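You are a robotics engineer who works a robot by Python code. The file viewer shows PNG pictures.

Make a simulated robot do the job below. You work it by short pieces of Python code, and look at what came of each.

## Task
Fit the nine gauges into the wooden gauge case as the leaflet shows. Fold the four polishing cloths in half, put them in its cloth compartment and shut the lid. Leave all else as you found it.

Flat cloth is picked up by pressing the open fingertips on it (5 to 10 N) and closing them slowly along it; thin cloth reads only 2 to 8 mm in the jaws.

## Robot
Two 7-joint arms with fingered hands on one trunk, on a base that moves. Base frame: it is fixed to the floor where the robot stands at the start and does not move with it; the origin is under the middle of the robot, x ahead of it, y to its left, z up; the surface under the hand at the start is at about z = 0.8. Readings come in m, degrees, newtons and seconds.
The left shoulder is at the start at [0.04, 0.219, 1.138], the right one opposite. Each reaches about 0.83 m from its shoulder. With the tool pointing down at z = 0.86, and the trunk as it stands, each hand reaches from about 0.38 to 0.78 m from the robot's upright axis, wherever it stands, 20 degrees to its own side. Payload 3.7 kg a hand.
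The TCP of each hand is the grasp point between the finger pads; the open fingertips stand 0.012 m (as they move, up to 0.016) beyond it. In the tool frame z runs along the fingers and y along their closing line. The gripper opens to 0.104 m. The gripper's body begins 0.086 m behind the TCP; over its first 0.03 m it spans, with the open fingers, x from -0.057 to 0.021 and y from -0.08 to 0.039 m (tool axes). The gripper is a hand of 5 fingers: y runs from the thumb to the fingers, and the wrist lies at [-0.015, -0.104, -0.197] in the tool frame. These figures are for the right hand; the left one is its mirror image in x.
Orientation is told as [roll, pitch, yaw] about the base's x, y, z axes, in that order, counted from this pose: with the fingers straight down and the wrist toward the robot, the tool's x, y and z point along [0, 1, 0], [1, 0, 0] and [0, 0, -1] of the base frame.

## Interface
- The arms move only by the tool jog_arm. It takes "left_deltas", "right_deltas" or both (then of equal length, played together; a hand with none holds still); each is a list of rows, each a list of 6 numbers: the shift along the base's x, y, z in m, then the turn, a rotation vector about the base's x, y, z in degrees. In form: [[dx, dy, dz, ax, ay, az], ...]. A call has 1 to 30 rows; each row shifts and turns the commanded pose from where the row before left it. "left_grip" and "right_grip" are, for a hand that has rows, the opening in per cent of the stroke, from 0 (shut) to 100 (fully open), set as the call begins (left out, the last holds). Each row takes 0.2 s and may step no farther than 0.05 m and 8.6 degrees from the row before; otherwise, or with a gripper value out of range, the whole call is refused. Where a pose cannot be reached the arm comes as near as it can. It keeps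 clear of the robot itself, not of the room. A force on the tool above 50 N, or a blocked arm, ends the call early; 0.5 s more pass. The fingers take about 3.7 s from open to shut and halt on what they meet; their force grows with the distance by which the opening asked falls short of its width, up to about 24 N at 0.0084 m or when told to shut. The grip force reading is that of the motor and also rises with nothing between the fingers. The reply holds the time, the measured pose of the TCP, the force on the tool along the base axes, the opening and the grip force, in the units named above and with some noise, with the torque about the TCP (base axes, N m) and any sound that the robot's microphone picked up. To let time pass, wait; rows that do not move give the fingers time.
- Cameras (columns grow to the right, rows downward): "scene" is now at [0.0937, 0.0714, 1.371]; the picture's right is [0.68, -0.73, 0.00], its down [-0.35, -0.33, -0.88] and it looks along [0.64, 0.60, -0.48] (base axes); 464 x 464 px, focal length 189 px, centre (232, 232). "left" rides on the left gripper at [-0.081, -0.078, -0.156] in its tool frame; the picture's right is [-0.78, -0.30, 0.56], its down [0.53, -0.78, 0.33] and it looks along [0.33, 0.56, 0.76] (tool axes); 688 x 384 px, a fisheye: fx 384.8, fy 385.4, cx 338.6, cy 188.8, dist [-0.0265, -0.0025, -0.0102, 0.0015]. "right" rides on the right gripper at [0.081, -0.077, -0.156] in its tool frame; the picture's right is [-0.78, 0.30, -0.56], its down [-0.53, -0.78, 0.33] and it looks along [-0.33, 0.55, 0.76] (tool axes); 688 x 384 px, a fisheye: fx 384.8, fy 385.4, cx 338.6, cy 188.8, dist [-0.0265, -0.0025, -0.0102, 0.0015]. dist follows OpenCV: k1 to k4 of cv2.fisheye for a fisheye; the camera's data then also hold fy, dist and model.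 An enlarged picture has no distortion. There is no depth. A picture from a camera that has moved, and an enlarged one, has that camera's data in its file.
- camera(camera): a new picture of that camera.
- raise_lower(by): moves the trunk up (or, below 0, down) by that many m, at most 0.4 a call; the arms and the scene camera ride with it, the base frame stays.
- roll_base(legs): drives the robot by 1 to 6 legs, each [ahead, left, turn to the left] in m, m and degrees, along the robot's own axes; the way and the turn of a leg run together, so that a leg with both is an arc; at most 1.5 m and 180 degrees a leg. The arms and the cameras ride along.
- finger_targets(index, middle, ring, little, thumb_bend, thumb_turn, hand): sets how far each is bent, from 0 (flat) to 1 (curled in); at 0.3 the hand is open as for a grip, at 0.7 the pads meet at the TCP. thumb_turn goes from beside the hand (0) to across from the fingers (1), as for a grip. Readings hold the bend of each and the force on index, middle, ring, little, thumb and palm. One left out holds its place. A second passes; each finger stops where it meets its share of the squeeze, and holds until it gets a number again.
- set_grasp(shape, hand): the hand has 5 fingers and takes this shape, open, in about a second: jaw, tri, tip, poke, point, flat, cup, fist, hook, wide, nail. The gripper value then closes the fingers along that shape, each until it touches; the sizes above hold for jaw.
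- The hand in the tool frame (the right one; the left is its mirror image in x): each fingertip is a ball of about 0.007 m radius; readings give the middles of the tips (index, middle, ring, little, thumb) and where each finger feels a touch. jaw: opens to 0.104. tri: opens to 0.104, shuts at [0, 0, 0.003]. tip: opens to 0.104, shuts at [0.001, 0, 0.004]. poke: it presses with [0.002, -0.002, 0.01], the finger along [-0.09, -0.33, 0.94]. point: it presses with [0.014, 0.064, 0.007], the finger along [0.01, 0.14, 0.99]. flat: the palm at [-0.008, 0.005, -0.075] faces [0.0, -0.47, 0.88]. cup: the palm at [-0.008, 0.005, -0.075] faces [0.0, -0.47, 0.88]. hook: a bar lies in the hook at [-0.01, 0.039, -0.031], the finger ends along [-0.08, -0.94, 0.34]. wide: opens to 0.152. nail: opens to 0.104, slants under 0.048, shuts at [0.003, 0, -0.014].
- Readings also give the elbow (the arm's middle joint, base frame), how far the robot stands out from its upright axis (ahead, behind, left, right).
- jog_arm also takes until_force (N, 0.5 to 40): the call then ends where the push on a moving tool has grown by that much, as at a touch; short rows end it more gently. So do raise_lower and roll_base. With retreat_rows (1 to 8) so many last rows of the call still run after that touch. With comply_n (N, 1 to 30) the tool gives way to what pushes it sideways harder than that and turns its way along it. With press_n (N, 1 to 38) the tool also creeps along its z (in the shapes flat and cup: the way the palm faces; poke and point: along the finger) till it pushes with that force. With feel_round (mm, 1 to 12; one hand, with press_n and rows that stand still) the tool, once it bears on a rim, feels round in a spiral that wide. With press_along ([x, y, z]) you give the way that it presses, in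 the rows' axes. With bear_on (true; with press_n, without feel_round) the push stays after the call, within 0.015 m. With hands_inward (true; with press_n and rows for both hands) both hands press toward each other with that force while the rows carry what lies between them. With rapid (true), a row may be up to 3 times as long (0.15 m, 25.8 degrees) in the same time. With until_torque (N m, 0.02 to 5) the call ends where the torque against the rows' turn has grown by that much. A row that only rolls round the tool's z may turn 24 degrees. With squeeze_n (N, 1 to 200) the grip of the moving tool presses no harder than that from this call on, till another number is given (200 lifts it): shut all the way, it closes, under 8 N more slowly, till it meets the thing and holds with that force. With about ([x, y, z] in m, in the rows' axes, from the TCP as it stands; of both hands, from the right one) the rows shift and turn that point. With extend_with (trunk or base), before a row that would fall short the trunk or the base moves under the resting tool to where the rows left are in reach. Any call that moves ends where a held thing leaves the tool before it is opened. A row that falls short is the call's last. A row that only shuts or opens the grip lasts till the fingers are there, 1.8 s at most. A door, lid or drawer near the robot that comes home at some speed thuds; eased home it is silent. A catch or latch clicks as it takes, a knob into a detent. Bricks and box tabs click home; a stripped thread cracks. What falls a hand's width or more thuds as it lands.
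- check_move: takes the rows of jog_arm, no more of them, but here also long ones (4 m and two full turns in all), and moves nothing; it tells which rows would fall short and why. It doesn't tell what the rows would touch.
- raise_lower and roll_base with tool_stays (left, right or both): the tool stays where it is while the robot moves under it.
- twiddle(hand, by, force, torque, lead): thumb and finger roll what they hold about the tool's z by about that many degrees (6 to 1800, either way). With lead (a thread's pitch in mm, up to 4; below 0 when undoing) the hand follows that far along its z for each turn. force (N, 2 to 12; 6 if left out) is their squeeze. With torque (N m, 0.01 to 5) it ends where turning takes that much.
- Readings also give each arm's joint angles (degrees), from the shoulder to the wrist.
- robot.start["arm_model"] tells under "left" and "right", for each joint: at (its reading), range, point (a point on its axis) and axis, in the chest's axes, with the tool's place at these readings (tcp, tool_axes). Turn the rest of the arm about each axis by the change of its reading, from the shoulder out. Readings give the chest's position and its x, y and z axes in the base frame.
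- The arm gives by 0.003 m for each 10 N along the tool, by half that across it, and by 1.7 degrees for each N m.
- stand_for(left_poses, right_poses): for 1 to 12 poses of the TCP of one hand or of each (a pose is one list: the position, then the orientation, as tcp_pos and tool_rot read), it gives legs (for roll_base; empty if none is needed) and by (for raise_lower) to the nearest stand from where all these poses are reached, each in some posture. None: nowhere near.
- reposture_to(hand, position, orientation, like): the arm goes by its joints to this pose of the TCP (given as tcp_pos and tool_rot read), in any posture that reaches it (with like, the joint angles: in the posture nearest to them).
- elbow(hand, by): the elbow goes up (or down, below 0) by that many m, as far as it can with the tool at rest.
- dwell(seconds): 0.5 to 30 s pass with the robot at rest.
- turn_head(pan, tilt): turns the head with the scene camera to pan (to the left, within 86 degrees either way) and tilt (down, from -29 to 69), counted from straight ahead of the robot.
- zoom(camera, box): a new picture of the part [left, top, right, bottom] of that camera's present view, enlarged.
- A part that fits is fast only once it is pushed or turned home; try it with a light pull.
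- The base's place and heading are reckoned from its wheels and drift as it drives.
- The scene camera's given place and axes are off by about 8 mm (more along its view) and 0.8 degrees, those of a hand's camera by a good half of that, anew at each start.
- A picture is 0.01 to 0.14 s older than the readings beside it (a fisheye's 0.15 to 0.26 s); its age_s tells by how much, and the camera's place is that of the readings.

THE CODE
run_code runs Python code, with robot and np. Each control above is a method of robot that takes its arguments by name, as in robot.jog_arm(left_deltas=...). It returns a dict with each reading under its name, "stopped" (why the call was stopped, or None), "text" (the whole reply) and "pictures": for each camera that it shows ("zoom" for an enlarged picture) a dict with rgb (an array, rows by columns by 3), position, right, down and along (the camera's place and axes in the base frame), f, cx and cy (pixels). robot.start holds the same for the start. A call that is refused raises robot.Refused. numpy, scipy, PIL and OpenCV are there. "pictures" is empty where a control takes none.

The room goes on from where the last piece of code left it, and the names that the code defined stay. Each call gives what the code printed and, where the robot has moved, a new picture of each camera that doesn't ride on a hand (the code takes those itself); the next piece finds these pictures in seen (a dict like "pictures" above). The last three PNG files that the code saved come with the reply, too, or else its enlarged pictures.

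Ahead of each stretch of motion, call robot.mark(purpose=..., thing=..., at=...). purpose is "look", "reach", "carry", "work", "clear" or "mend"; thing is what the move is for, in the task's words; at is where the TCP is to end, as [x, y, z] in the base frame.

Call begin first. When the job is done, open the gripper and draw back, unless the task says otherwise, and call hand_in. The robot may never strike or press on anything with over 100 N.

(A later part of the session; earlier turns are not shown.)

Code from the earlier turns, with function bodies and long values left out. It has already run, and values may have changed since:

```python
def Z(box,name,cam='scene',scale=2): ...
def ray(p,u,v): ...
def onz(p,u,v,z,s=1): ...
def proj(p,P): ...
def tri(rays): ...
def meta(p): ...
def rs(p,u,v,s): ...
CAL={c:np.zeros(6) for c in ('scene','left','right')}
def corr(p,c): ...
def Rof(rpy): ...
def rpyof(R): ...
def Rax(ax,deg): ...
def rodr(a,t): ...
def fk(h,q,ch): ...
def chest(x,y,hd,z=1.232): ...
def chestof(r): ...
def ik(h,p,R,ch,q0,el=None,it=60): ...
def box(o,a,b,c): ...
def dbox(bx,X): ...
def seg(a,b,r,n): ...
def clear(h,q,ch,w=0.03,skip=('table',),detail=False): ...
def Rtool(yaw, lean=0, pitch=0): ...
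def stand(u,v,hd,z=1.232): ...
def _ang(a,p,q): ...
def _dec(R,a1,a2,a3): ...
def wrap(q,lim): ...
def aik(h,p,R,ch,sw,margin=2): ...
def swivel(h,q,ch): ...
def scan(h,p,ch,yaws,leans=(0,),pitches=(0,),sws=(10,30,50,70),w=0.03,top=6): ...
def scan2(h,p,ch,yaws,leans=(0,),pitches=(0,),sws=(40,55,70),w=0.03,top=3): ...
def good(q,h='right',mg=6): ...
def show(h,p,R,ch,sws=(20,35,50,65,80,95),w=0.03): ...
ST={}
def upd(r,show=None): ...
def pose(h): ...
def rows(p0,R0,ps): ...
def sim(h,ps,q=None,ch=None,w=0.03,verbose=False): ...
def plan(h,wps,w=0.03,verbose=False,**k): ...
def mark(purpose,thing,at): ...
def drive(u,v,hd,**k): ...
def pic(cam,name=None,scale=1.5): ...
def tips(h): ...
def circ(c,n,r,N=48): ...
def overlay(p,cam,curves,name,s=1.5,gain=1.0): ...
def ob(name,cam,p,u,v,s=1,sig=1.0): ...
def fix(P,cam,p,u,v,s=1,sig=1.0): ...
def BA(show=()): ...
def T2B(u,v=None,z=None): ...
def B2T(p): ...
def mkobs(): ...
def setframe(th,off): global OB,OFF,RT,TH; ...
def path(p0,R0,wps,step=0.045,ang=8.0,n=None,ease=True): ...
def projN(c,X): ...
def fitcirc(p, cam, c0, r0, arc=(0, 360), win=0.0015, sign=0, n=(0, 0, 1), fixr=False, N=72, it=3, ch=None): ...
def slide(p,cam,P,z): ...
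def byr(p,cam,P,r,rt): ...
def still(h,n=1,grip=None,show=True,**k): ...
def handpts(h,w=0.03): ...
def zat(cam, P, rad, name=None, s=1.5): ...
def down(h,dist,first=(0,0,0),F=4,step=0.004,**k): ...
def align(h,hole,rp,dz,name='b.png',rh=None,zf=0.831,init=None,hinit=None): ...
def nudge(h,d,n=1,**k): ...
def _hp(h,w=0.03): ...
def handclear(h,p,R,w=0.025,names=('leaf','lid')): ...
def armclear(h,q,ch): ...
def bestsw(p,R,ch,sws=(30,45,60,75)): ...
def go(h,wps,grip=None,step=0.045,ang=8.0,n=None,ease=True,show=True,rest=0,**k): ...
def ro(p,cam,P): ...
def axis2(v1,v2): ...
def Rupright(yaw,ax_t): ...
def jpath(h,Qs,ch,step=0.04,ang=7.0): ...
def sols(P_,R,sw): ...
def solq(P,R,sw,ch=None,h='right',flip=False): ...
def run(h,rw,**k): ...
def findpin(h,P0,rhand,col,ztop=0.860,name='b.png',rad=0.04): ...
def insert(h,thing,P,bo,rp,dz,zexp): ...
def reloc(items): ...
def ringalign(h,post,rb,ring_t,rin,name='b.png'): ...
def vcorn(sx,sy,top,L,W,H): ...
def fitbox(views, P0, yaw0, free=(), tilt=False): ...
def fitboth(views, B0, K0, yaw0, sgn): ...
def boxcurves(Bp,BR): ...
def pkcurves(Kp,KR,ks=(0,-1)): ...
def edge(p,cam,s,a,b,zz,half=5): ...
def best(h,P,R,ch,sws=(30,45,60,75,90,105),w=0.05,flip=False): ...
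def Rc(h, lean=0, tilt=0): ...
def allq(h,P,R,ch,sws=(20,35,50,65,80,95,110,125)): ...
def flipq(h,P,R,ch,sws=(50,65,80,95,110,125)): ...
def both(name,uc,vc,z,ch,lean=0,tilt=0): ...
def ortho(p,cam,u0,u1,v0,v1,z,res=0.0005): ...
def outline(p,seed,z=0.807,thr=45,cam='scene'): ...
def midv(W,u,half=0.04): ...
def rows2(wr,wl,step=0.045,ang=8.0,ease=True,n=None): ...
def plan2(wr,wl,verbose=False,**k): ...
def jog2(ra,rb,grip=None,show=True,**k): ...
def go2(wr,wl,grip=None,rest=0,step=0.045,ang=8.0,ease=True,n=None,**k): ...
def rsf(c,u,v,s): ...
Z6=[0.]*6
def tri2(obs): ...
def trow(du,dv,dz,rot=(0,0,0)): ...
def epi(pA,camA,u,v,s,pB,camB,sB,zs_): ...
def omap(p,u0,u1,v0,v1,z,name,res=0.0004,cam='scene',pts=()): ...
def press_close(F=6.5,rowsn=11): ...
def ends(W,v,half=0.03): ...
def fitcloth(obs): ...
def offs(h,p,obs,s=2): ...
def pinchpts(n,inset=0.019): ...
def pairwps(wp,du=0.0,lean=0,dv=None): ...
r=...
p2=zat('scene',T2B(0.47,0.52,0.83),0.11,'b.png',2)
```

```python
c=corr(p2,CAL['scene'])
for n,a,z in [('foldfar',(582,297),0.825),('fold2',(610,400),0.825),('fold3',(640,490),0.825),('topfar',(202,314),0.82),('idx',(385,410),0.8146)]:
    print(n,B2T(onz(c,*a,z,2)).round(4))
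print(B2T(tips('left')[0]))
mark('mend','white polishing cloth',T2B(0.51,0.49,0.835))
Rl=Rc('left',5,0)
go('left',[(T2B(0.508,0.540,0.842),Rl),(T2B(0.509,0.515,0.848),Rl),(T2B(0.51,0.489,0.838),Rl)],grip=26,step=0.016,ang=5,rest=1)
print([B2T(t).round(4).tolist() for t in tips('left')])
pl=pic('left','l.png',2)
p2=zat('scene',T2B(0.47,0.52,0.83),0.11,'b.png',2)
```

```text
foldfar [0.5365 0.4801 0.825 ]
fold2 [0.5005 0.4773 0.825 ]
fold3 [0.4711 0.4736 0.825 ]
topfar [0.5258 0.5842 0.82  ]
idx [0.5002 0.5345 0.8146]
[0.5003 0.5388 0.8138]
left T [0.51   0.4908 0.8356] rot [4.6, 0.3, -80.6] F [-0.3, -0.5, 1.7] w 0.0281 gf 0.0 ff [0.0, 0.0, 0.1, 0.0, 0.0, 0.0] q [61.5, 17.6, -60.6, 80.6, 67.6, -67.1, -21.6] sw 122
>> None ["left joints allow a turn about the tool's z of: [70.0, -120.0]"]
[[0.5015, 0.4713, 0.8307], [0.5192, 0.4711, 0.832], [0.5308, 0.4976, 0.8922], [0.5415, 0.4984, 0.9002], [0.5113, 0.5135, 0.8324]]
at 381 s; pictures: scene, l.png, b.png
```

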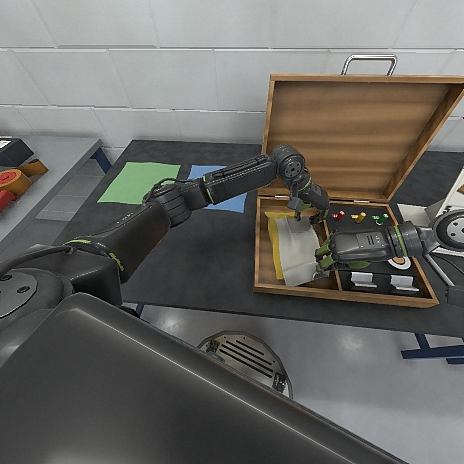

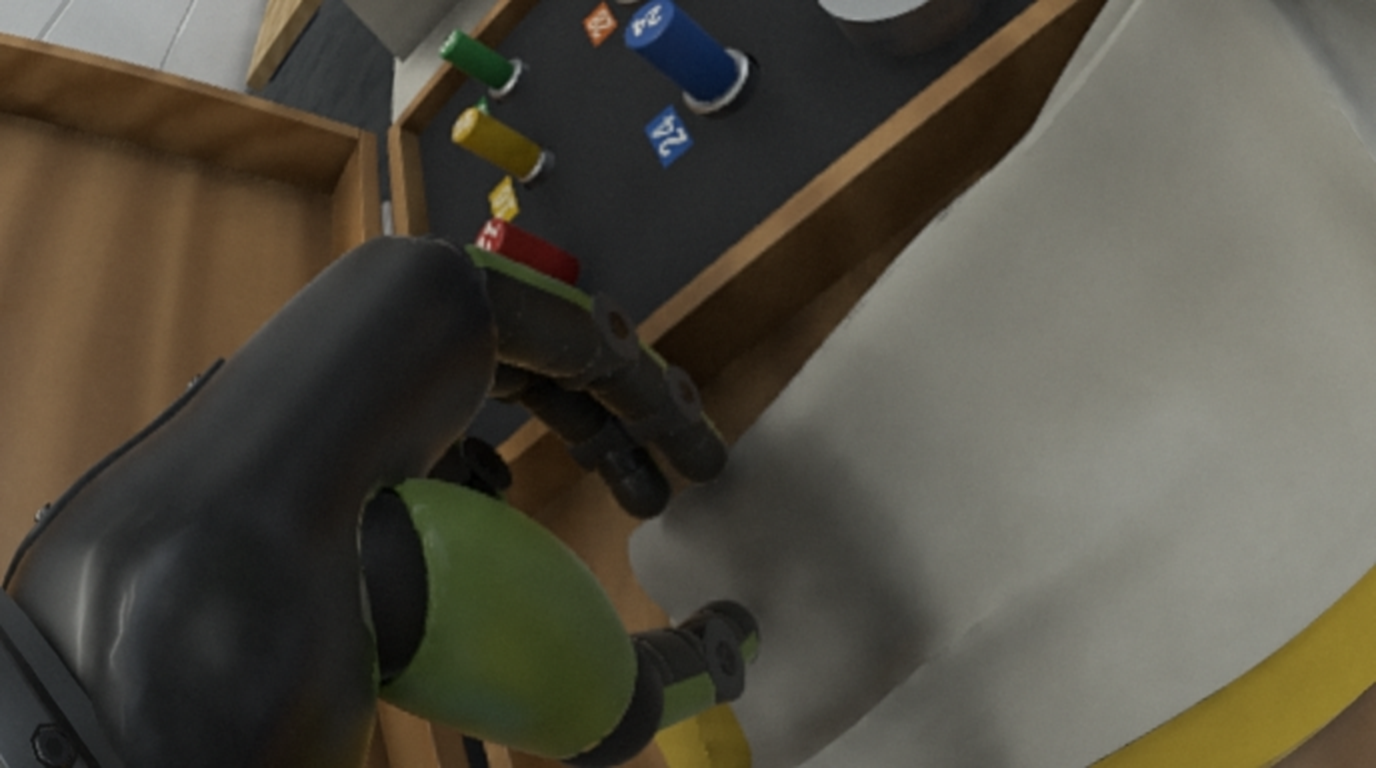

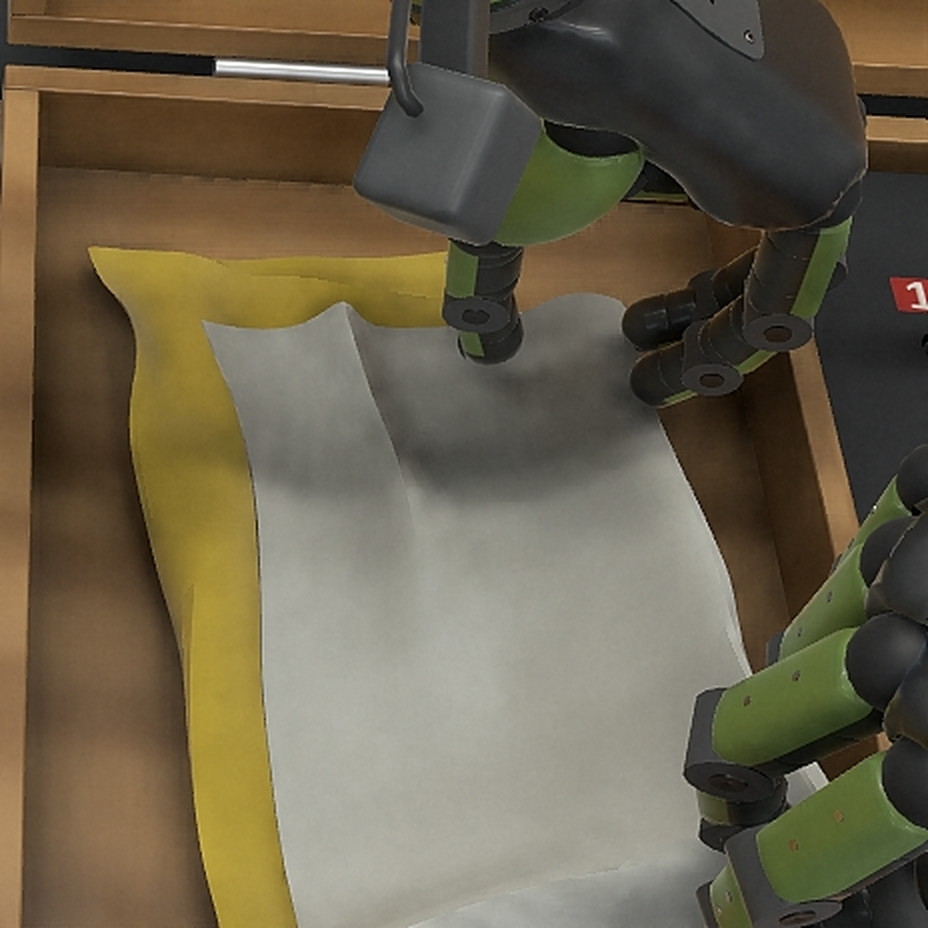

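```python
mark('mend','white polishing cloth',T2B(0.506,0.486,0.82))
r=upd(robot.jog_arm(left_deltas=[trow(-0.004,-0.004,-0.003),trow(0,-0.001,-0.007),trow(0,0,-0.005)]),'l')
r=still('left',4,press_n=7.5)
if ST['left_wrist_force'][2]<5.5: r=still('left',2,press_n=7.5)
print(r.get('left_touch'))
pl0=pic('left','a.png',2)
r=still('left',8,grip=0,press_n=7.5)
print(ST['left_fingertips'],r.get('left_touch'))
pl=pic('left','l.png',2)
p2=zat('scene',T2B(0.51,0.5,0.83),0.07,'b.png',2)
```

```text
left T [0.506  0.4855 0.8201] rot [4.6, 0.4, -80.5] F [-0.3, -0.2, 1.4] w 0.0281 gf 0.1 ff [0.1, 0.0, 0.0, 0.0, 0.2, 0.1] q [60.1, 16.8, -61.3, 79.8, 66.4, -65.6, -21.7] sw 122
>> None ["left joints allow a turn about the tool's z of: [70.0, -80.0]"]
left T [0.5066 0.4851 0.8173] rot [4.6, 0.1, -80.6] F [-1.7, 0.7, 7.3] w 0.0281 gf 0.1 ff [0.1, 1.2, 0.1, 0.0, 0.0, 0.0] q [59.8, 16.7, -61.3, 79.2, 66.4, -65.0, -22.3] sw 122
>> None ["left joints allow a turn about the tool's z of: [60.0, -80.0]"]
[None, [0.0079, 0.0478, -0.0169], None, None, None]
left T [0.5073 0.4851 0.8178] rot [4.7, 0.1, -80.6] F [-0.7, -0.2, 6.5] w 0.0 gf 24.4 ff [0.0, 0.1, 0.0, 0.1, 0.0, 0.0] q [59.9, 16.7, -61.2, 79.4, 66.3, -65.1, -22.2] sw 122
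>> None ["left joints allow a turn about the tool's z of: [60.0, -80.0]"]
[[-0.0073, 0.0118, 0.0029], [0.0092, 0.0044, 0.0044], [0.0251, -0.0073, -0.061], [0.0359, -0.0072, -0.0667], [-0.0004, -0.0061, 0.003]] None
at 386 s; pictures: scene, a.png, l.png, b.png
```

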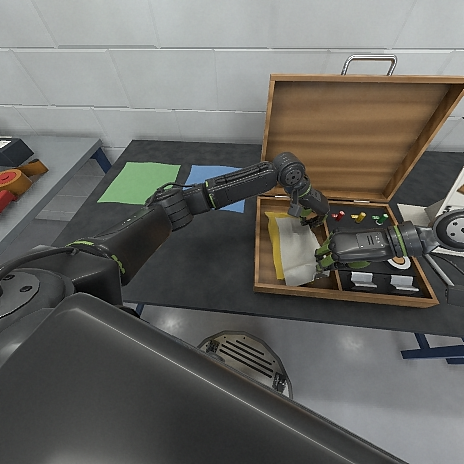

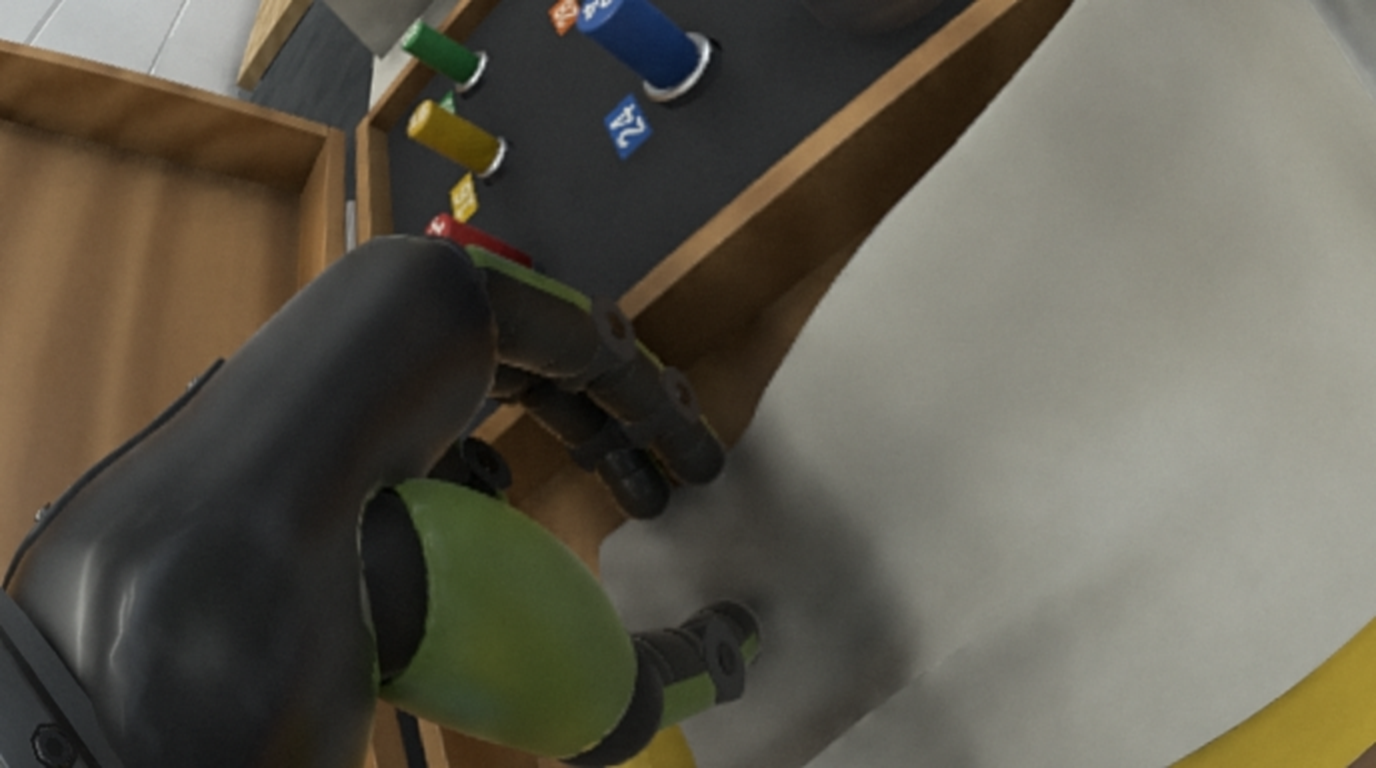

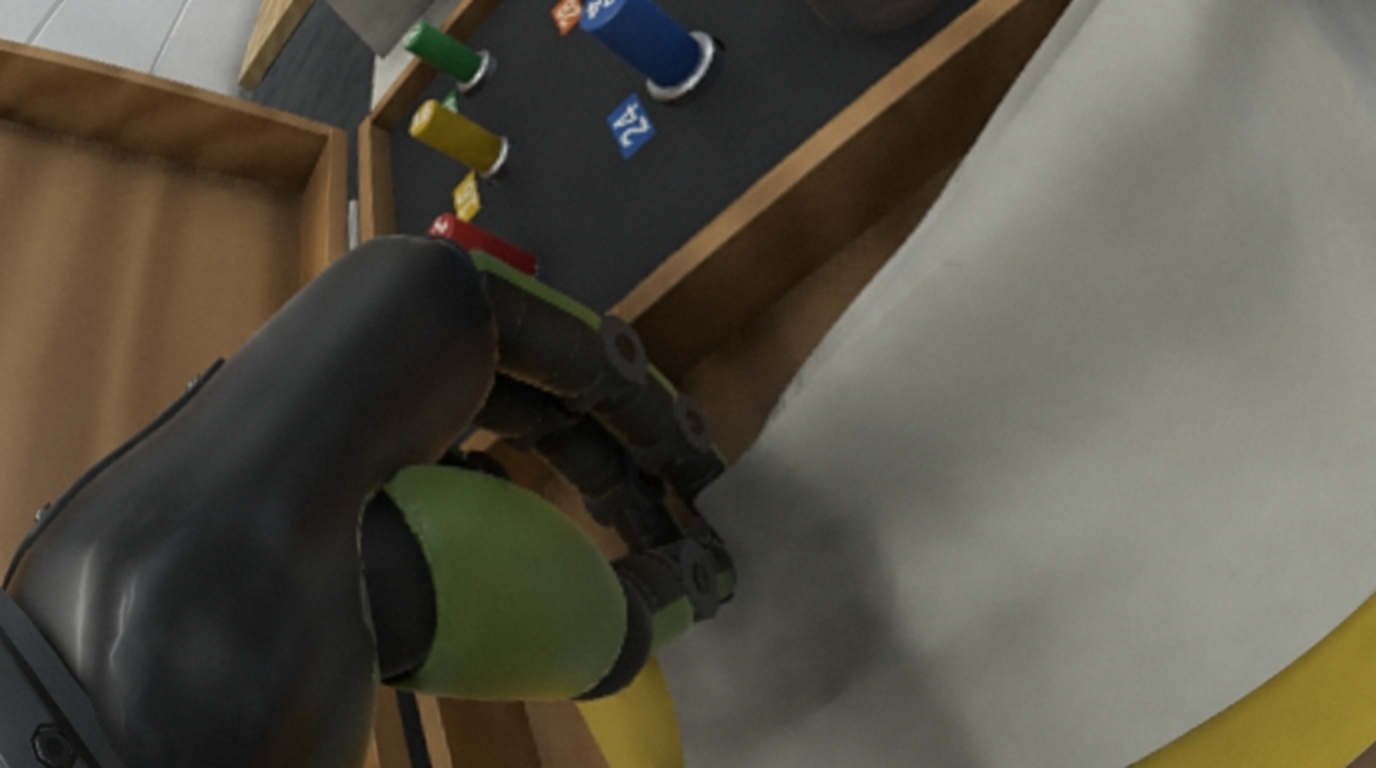

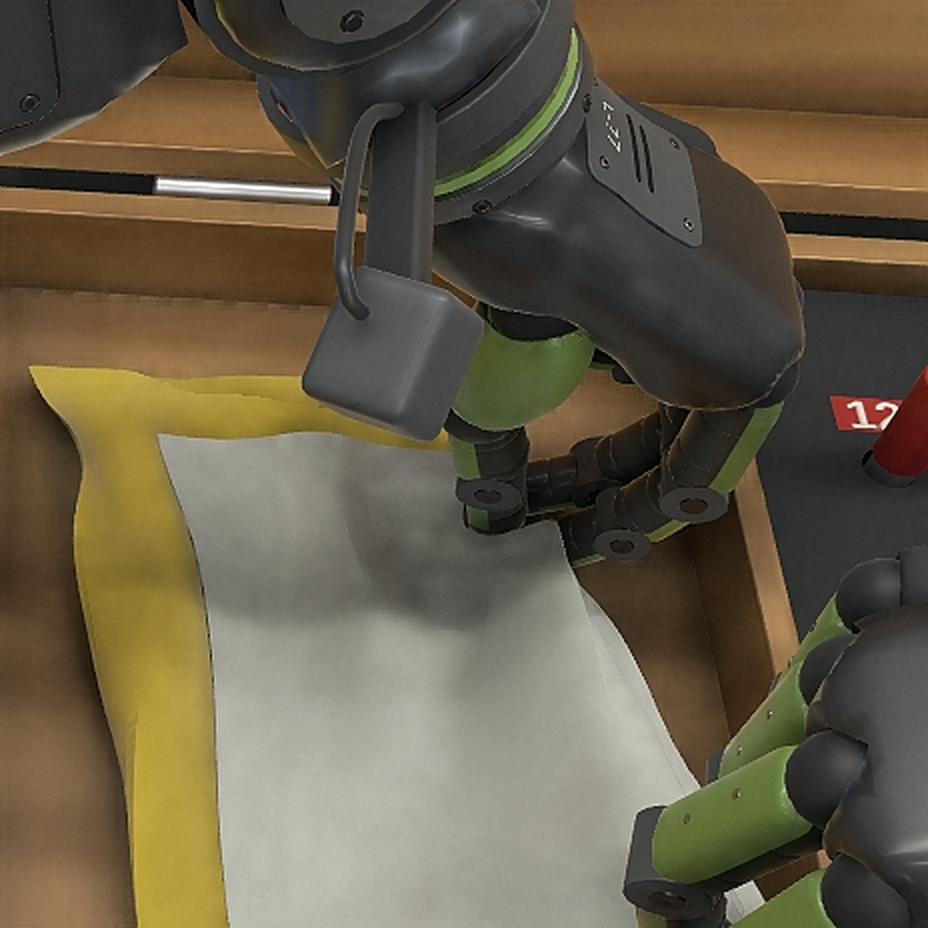

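```python
mark('mend','white polishing cloth',T2B(0.511,0.482,0.885))
go('left',[(T2B(0.507,0.485,0.845),Rc('left',5,0)),(T2B(0.511,0.482,0.885),Rc('left',5,0))],step=0.014,rest=1)
print(ST['left_fingertips'],ST['right_wrist_force'])
pl=pic('left','l.png',2)
p2=zat('scene',T2B(0.44,0.5,0.85),0.16,'b.png',2)
```

```text
left T [0.5104 0.4826 0.8814] rot [4.7, 0.2, -80.1] F [-0.4, -0.2, 1.6] w 0.0 gf 23.9 ff [0.0, 0.0, 0.0, 0.1, 0.0, 0.0] q [65.6, 16.2, -58.6, 81.2, 68.7, -71.6, -18.8] sw 123
>> None ["left joints allow a turn about the tool's z of: [70.0, -160.0]"]
[[-0.0081, 0.0096, 0.0042], [0.0092, 0.0044, 0.0044], [0.0248, -0.004, -0.0658], [0.0371, -0.0059, -0.0699], [-0.0004, -0.0061, 0.003]] [0.3, -0.2, 0.4]
at 388 s; pictures: scene, l.png, b.png
```

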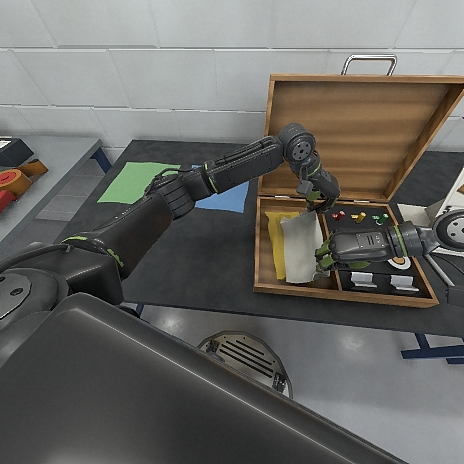

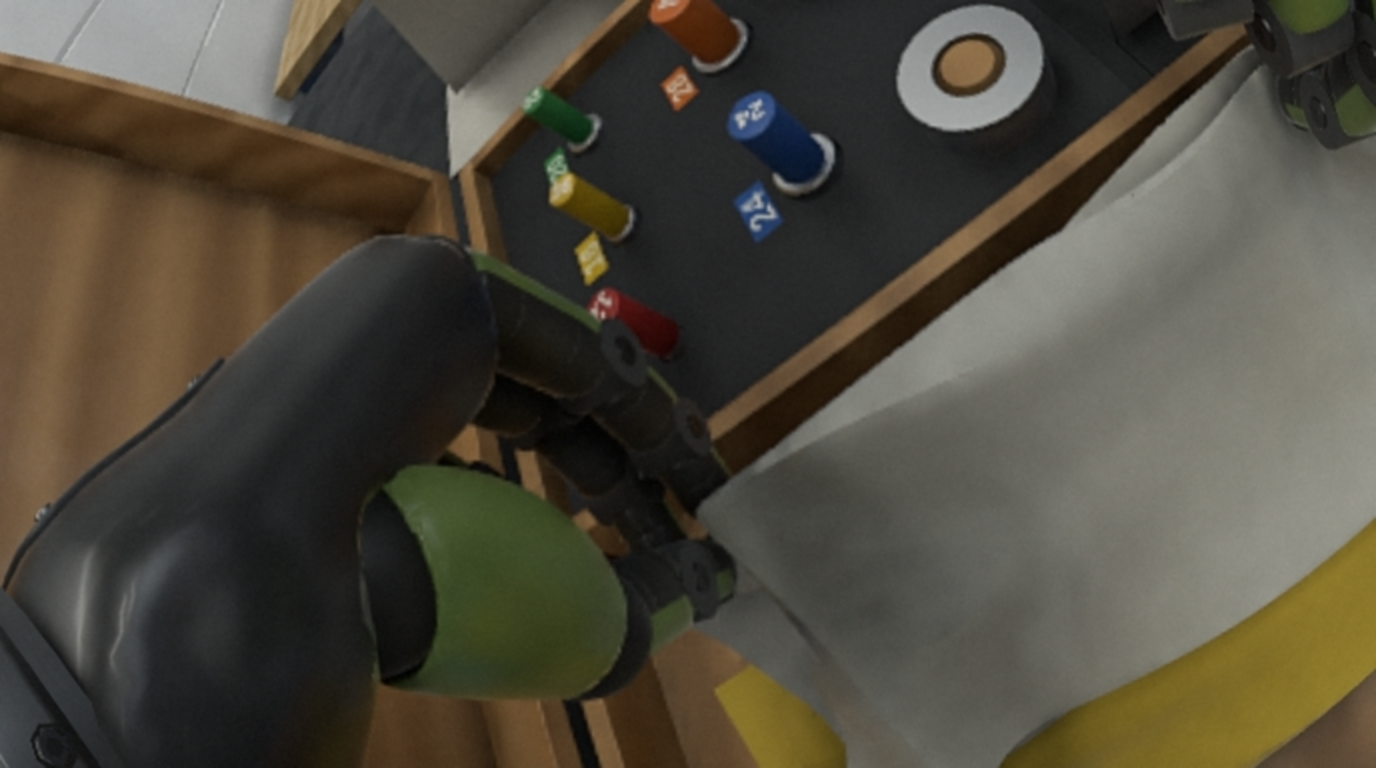

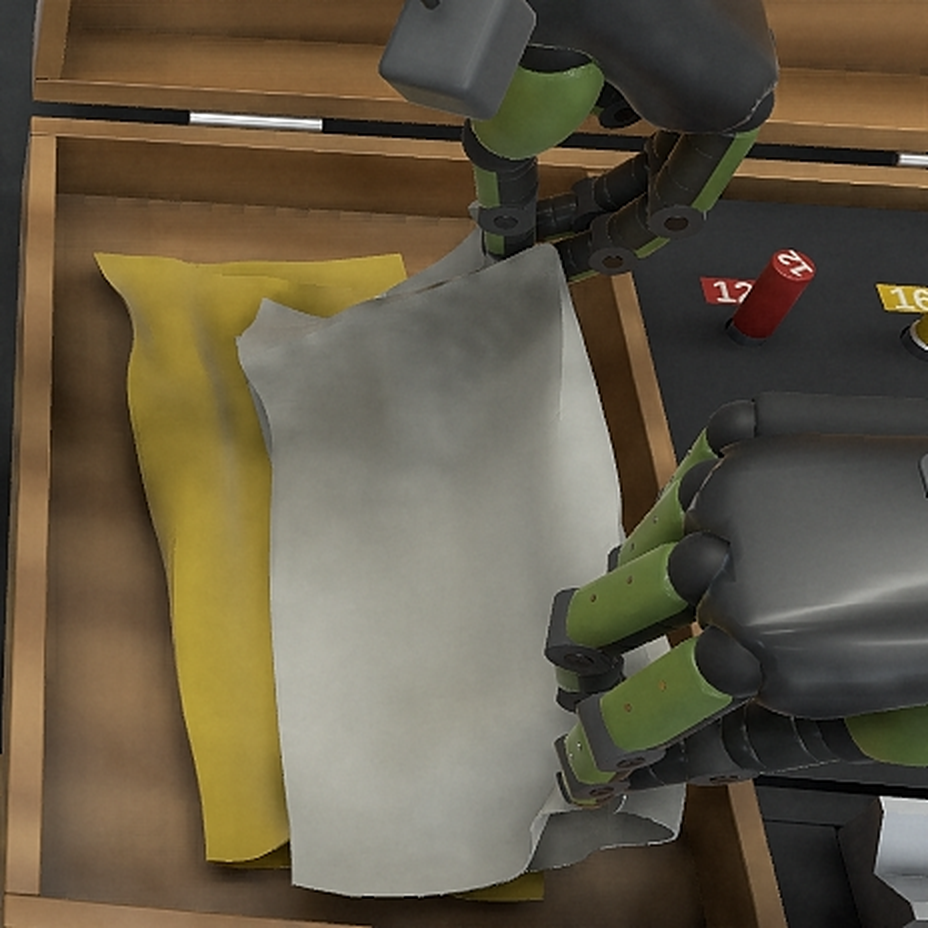

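```python
mark('mend','white polishing cloth',T2B(0.33,0.475,0.97))
wr=[(T2B(0.328,0.482,0.92),Rc('right',5,5)),(T2B(0.331,0.475,0.972),Rc('right',5,0))]
wl=[(T2B(0.516,0.482,0.917),Rc('left',5,0)),(T2B(0.521,0.478,0.969),Rc('left',5,0))]
go2(wr,wl,step=0.02,rest=2)
pr=pic('right','r.png',2)
pl=pic('left','l.png',2)
p2=zat('scene',T2B(0.43,0.5,0.89),0.17,'b.png',2)
```

```text
right T [0.3316 0.4762 0.9719] rot [-4.9, 0.1, 99.6] F [0.2, -0.4, 0.1] w 0.0007 gf 19.6 ff [0.1, 0.0, 0.1, 0.0, 0.0, 0.1] q [86.0, 47.1, -74.8, 113.1, 114.3, -72.2, -45.5] sw 100
left T [0.5211 0.4777 0.9694] rot [5.0, 0.2, -80.8] F [-0.1, -0.6, 1.7] w 0.0 gf 23.5 ff [0.0, 0.0, 0.0, 0.1, 0.0, 0.0] q [74.9, 13.5, -54.9, 77.3, 73.4, -79.3, -18.8] sw 124
>> None ["left joints allow a turn about the tool's z of: [60.0, -160.0]", "right joints allow a turn about the tool's z of: [180.0, -150.0]"]
at 391 s; pictures: scene, r.png, l.png, b.png
```

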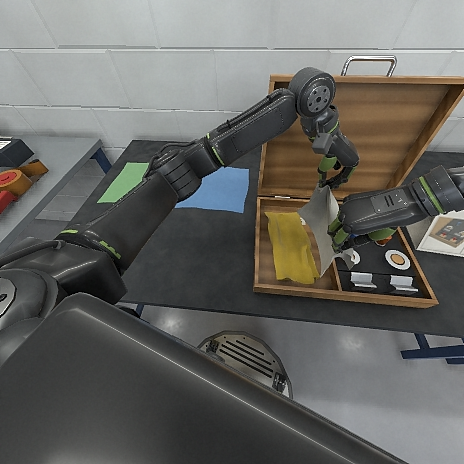

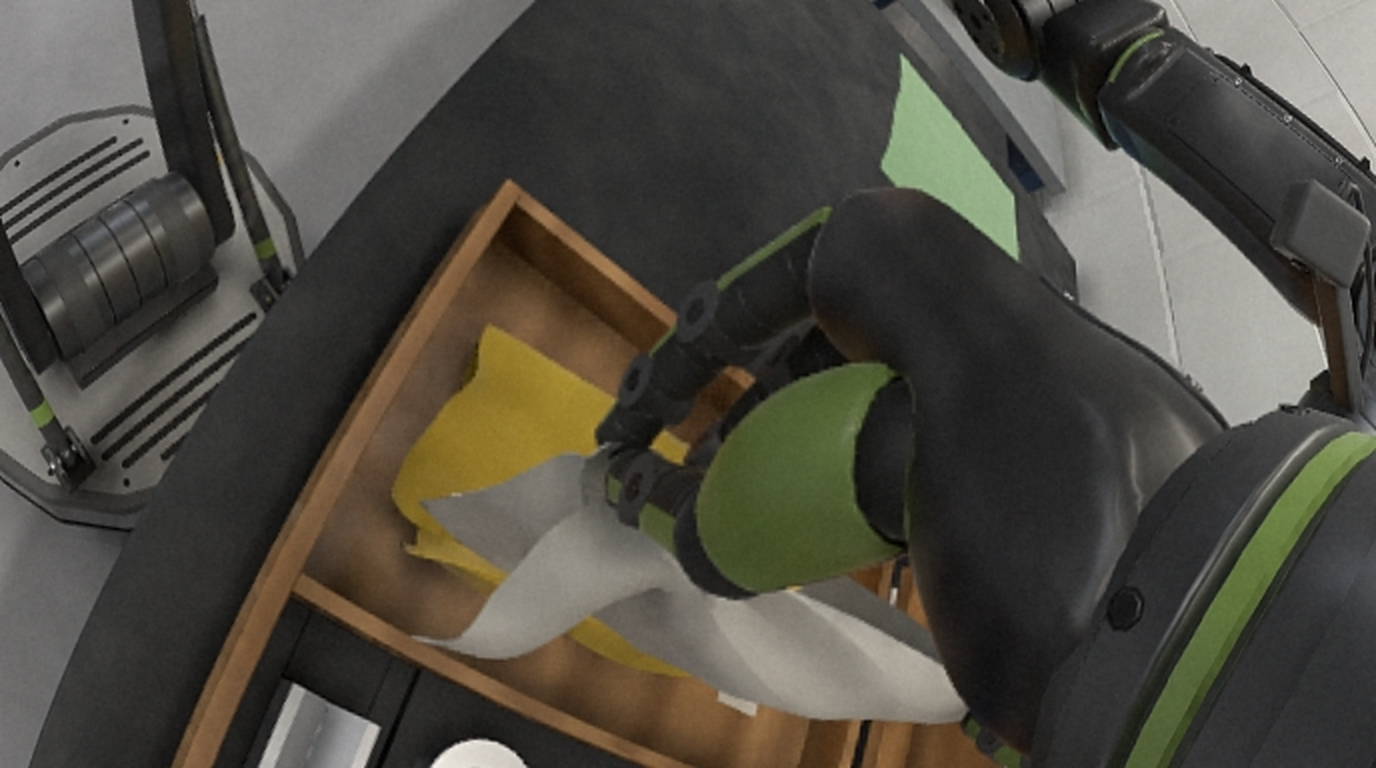

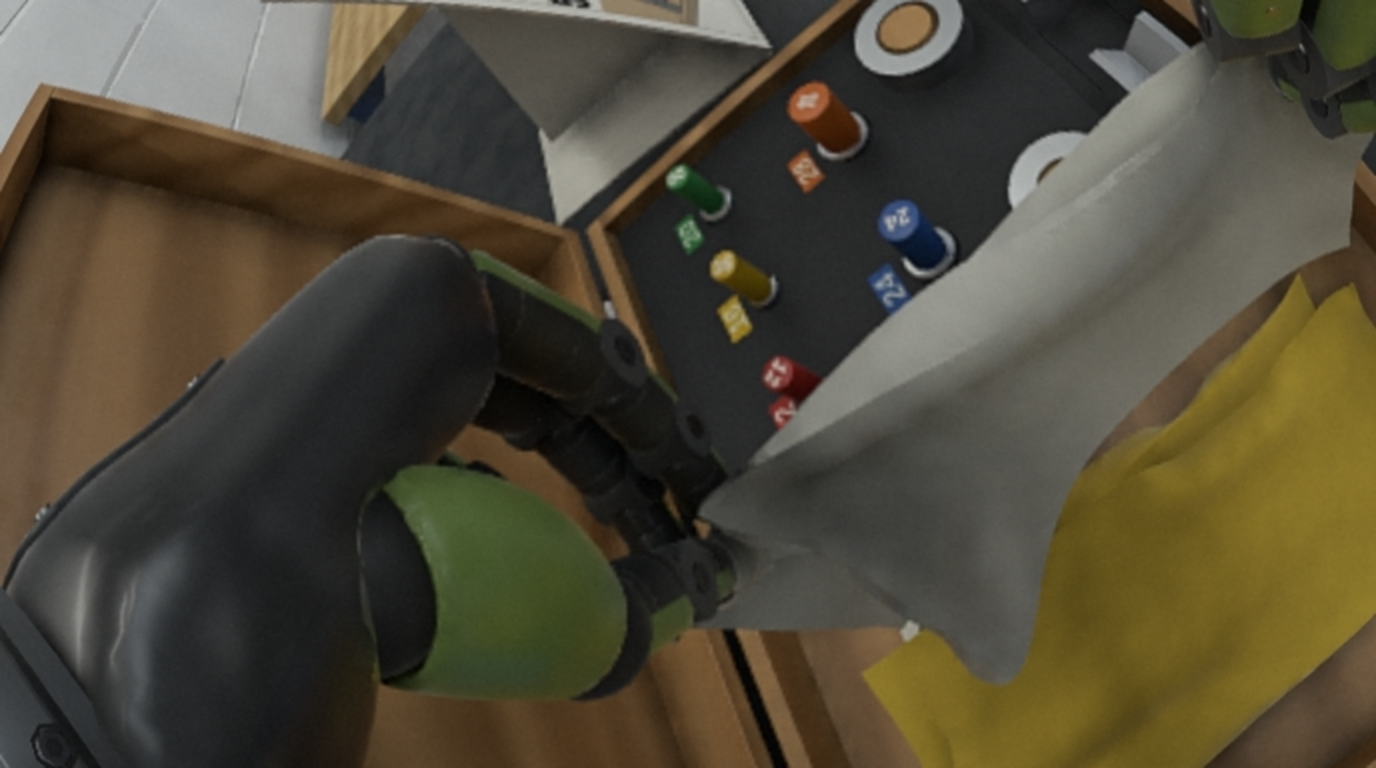

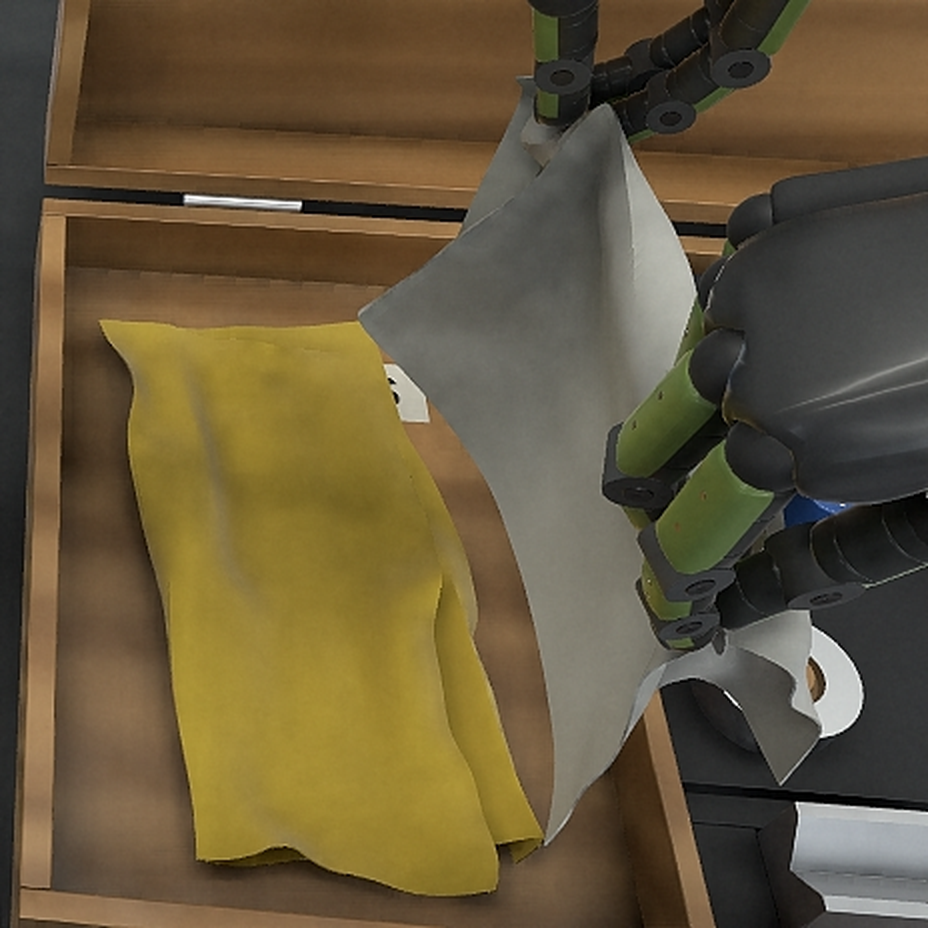

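```python
print('Lnear',tri2([(p2,'scene',545,845,2),(pr,'right',425,503,2)]))
print('Rnear',tri2([(p2,'scene',782,783,2),(pr,'right',412,638,2)]))
print('flute',tri2([(p2,'scene',360,315,2),(pl,'left',1005,683,2)]))
p3=Z((330,200,530,384),'c.png','left',2)
p1=Z((190,200,500,384),'a.png','right',2)
```

```text
Lnear (array([0.3136, 0.481 , 0.851 ]), np.float64(2.5))
Rnear (array([0.3198, 0.4267, 0.8918]), np.float64(2.2))
flute (array([0.4823, 0.5375, 0.9066]), np.float64(5.6))
at 391 s; pictures: c.png, a.png
```

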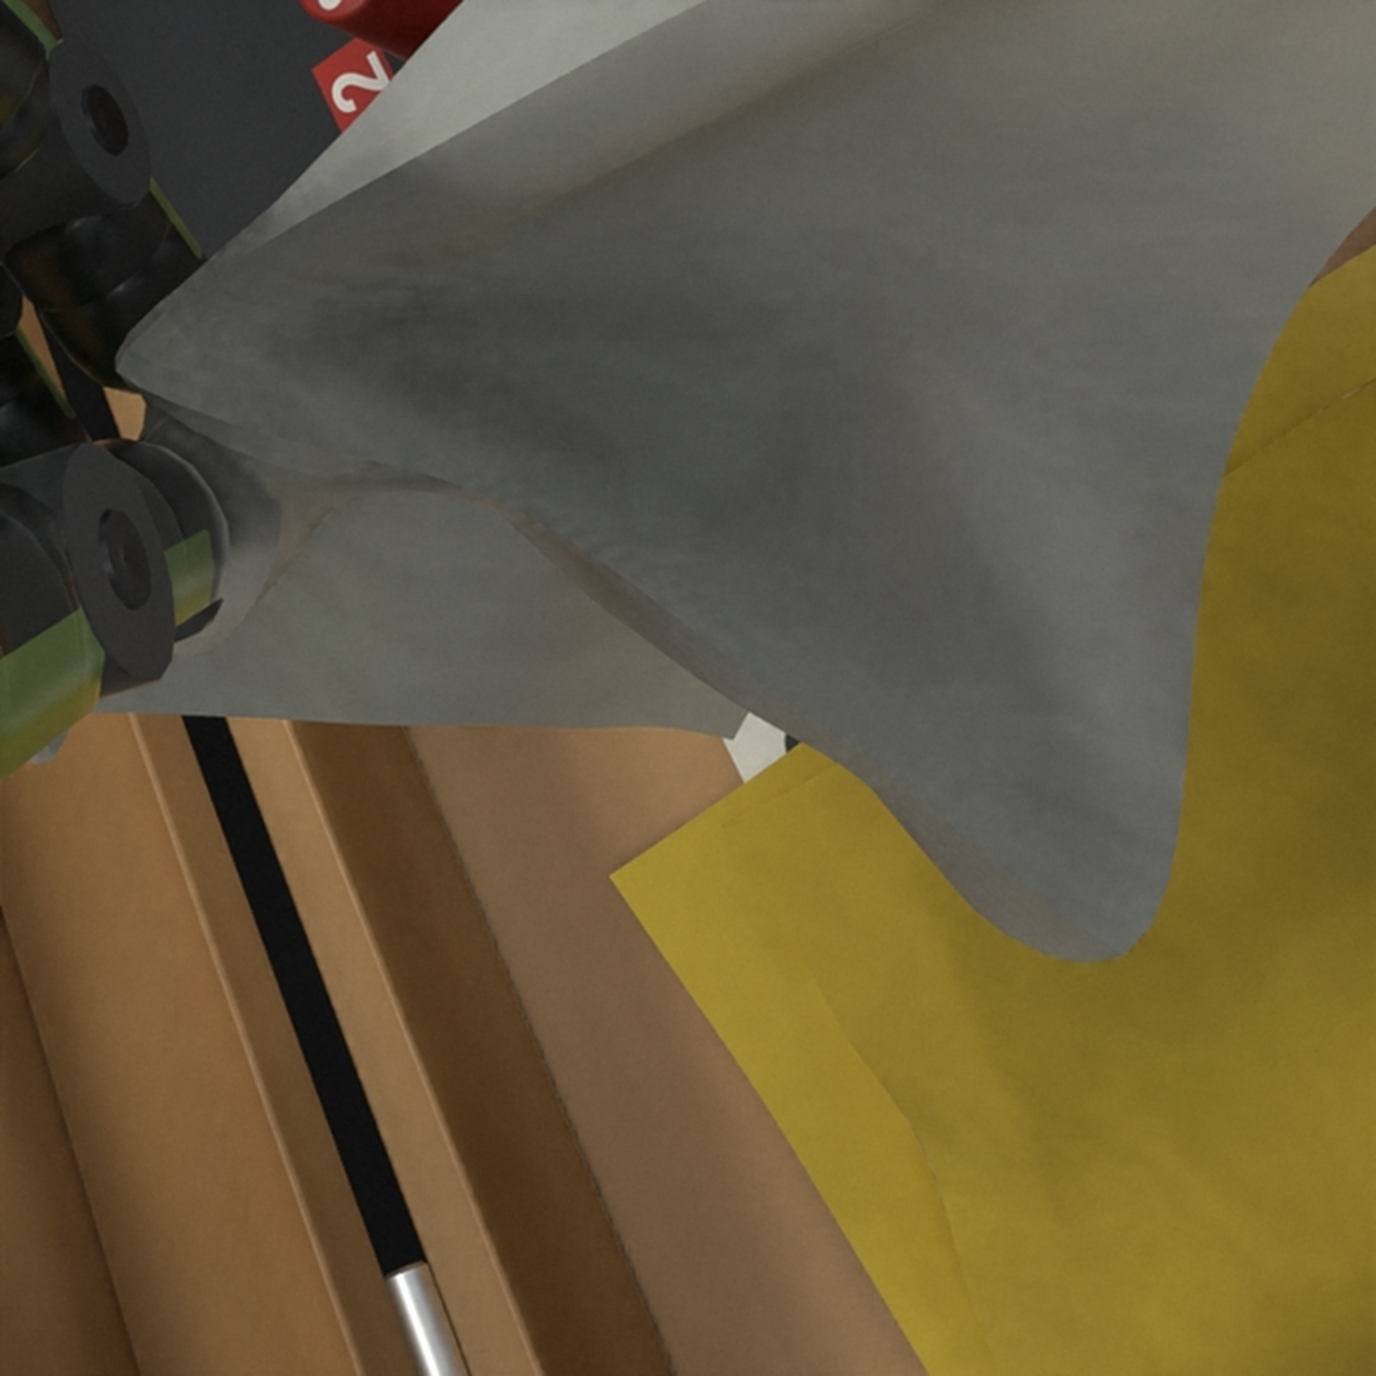

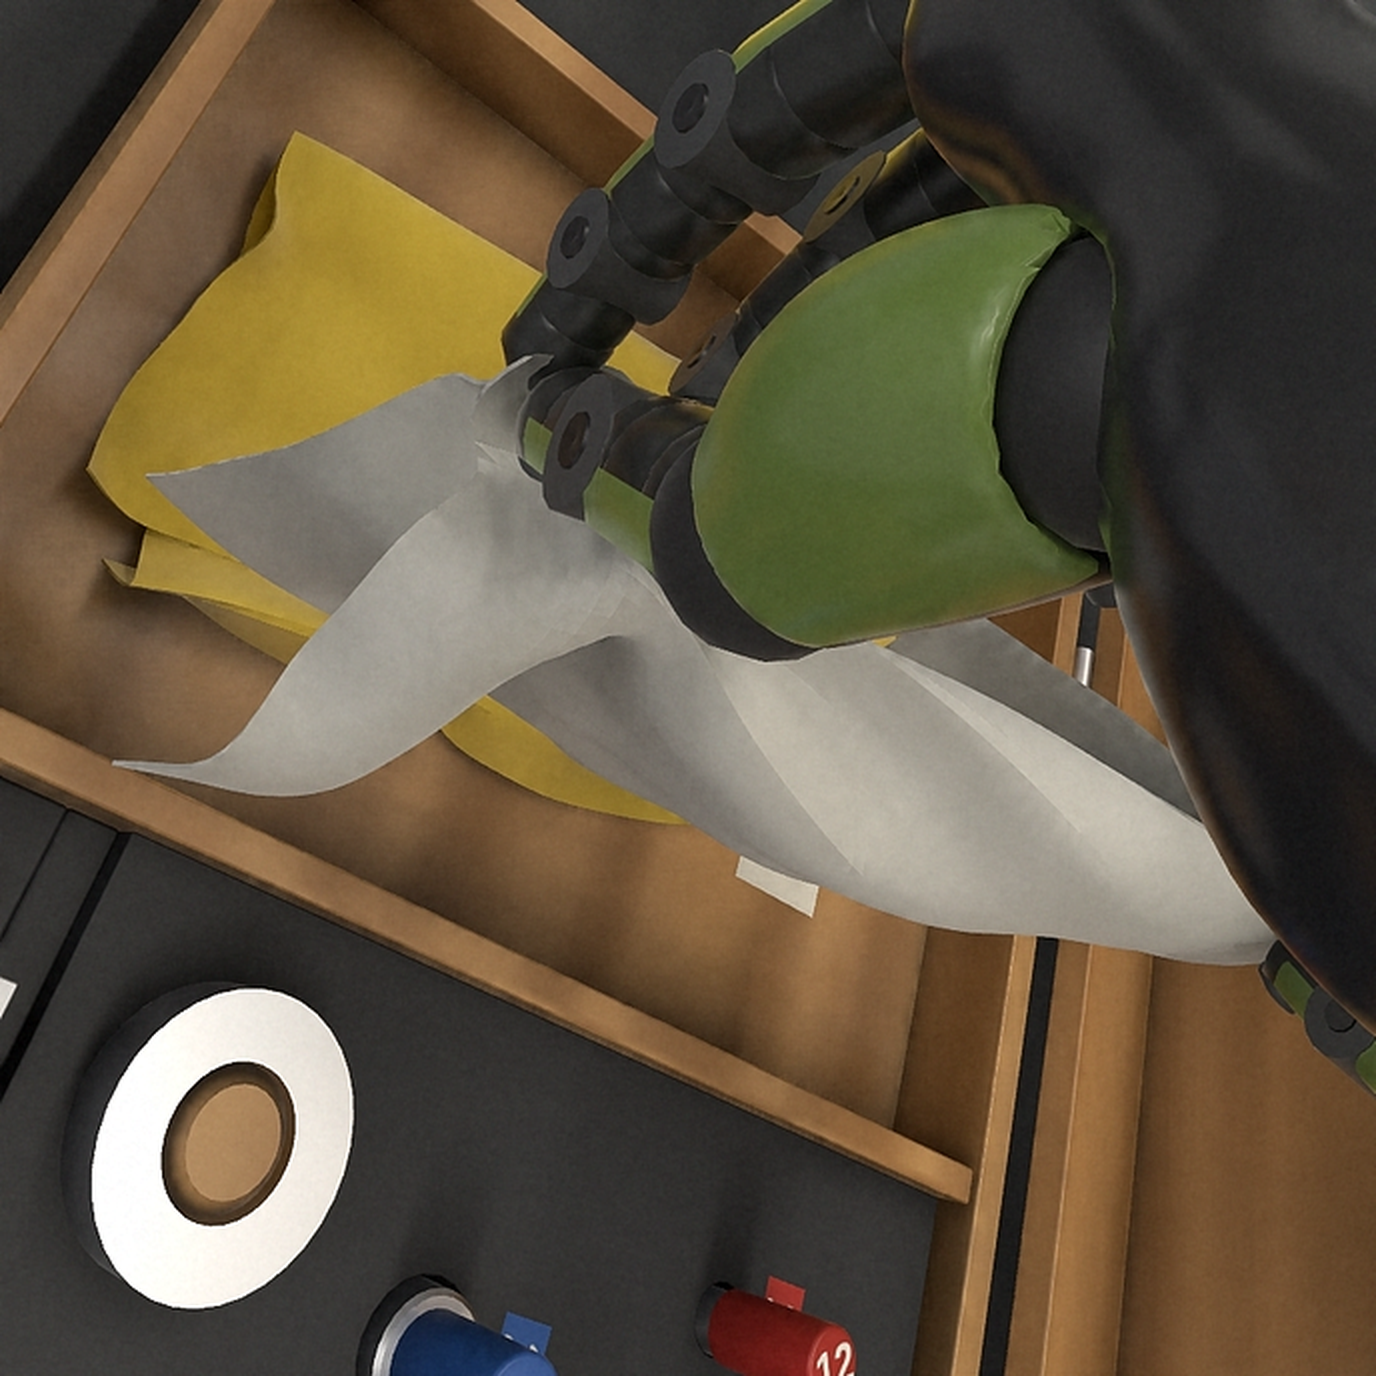

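```python
wr=[(T2B(0.326,0.462,0.962),Rc('right',3,-3))]
wl=[(T2B(0.526,0.462,0.959),Rc('left',16,-16))]
plan2(wr,wl,step=0.02,ang=4)
mark('mend','white polishing cloth',T2B(0.326,0.462,0.962))
go2(wr,wl,step=0.02,ang=4,rest=2)
pr=pic('right','r.png',2)
pl=pic('left','l.png',2)
p2=zat('scene',T2B(0.43,0.5,0.89),0.17,'b.png',2)
```

```text
sim worst (np.float64(0.24), 'lid/hand', 0) err 0.0 end q [ 86.  47. -76. 113. 113. -75. -45.] sw 99 rows 6
sim worst (np.float64(0.053), 'lid/hand', 0) err 0.0002 end q [ 64.  20. -53.  92.  62. -61. -17.] sw 126 rows 6
every row is in reach
left fingertips at the last pose, as now bent (base frame): [[0.457, 0.549, 0.957], [0.473, 0.559, 0.959], [0.464, 0.585, 1.025], [0.474, 0.591, 1.032], [0.462, 0.566, 0.955]]
right fingertips at the last pose, as now bent (base frame): [[0.255, 0.535, 0.957], [0.277, 0.527, 0.962], [0.286, 0.531, 1.03], [0.298, 0.531, 1.035], [0.262, 0.526, 0.962]]
right T [0.3269 0.4618 0.9623] rot [-3.2, 3.0, 99.7] F [2.2, 0.2, -0.1] w 0.0007 gf 20.1 ff [0.0, 0.1, 0.0, 0.0, 0.1, 0.0] q [86.1, 47.7, -75.8, 112.7, 113.4, -74.8, -45.8] sw 99
left T [0.5261 0.4627 0.9592] rot [16.2, -16.2, -80.4] F [-2.0, 0.1, 2.2] w 0.0 gf 24.4 ff [0.1, 0.0, 0.0, 0.0, 0.0, 0.1] q [63.9, 20.0, -52.7, 92.5, 61.4, -60.8, -16.5] sw 126
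>> None ["left joints allow a turn about the tool's z of: [140.0, -120.0]", "right joints allow a turn about the tool's z of: [220.0, -150.0]"]
at 394 s; pictures: scene, r.png, l.png, b.png
```

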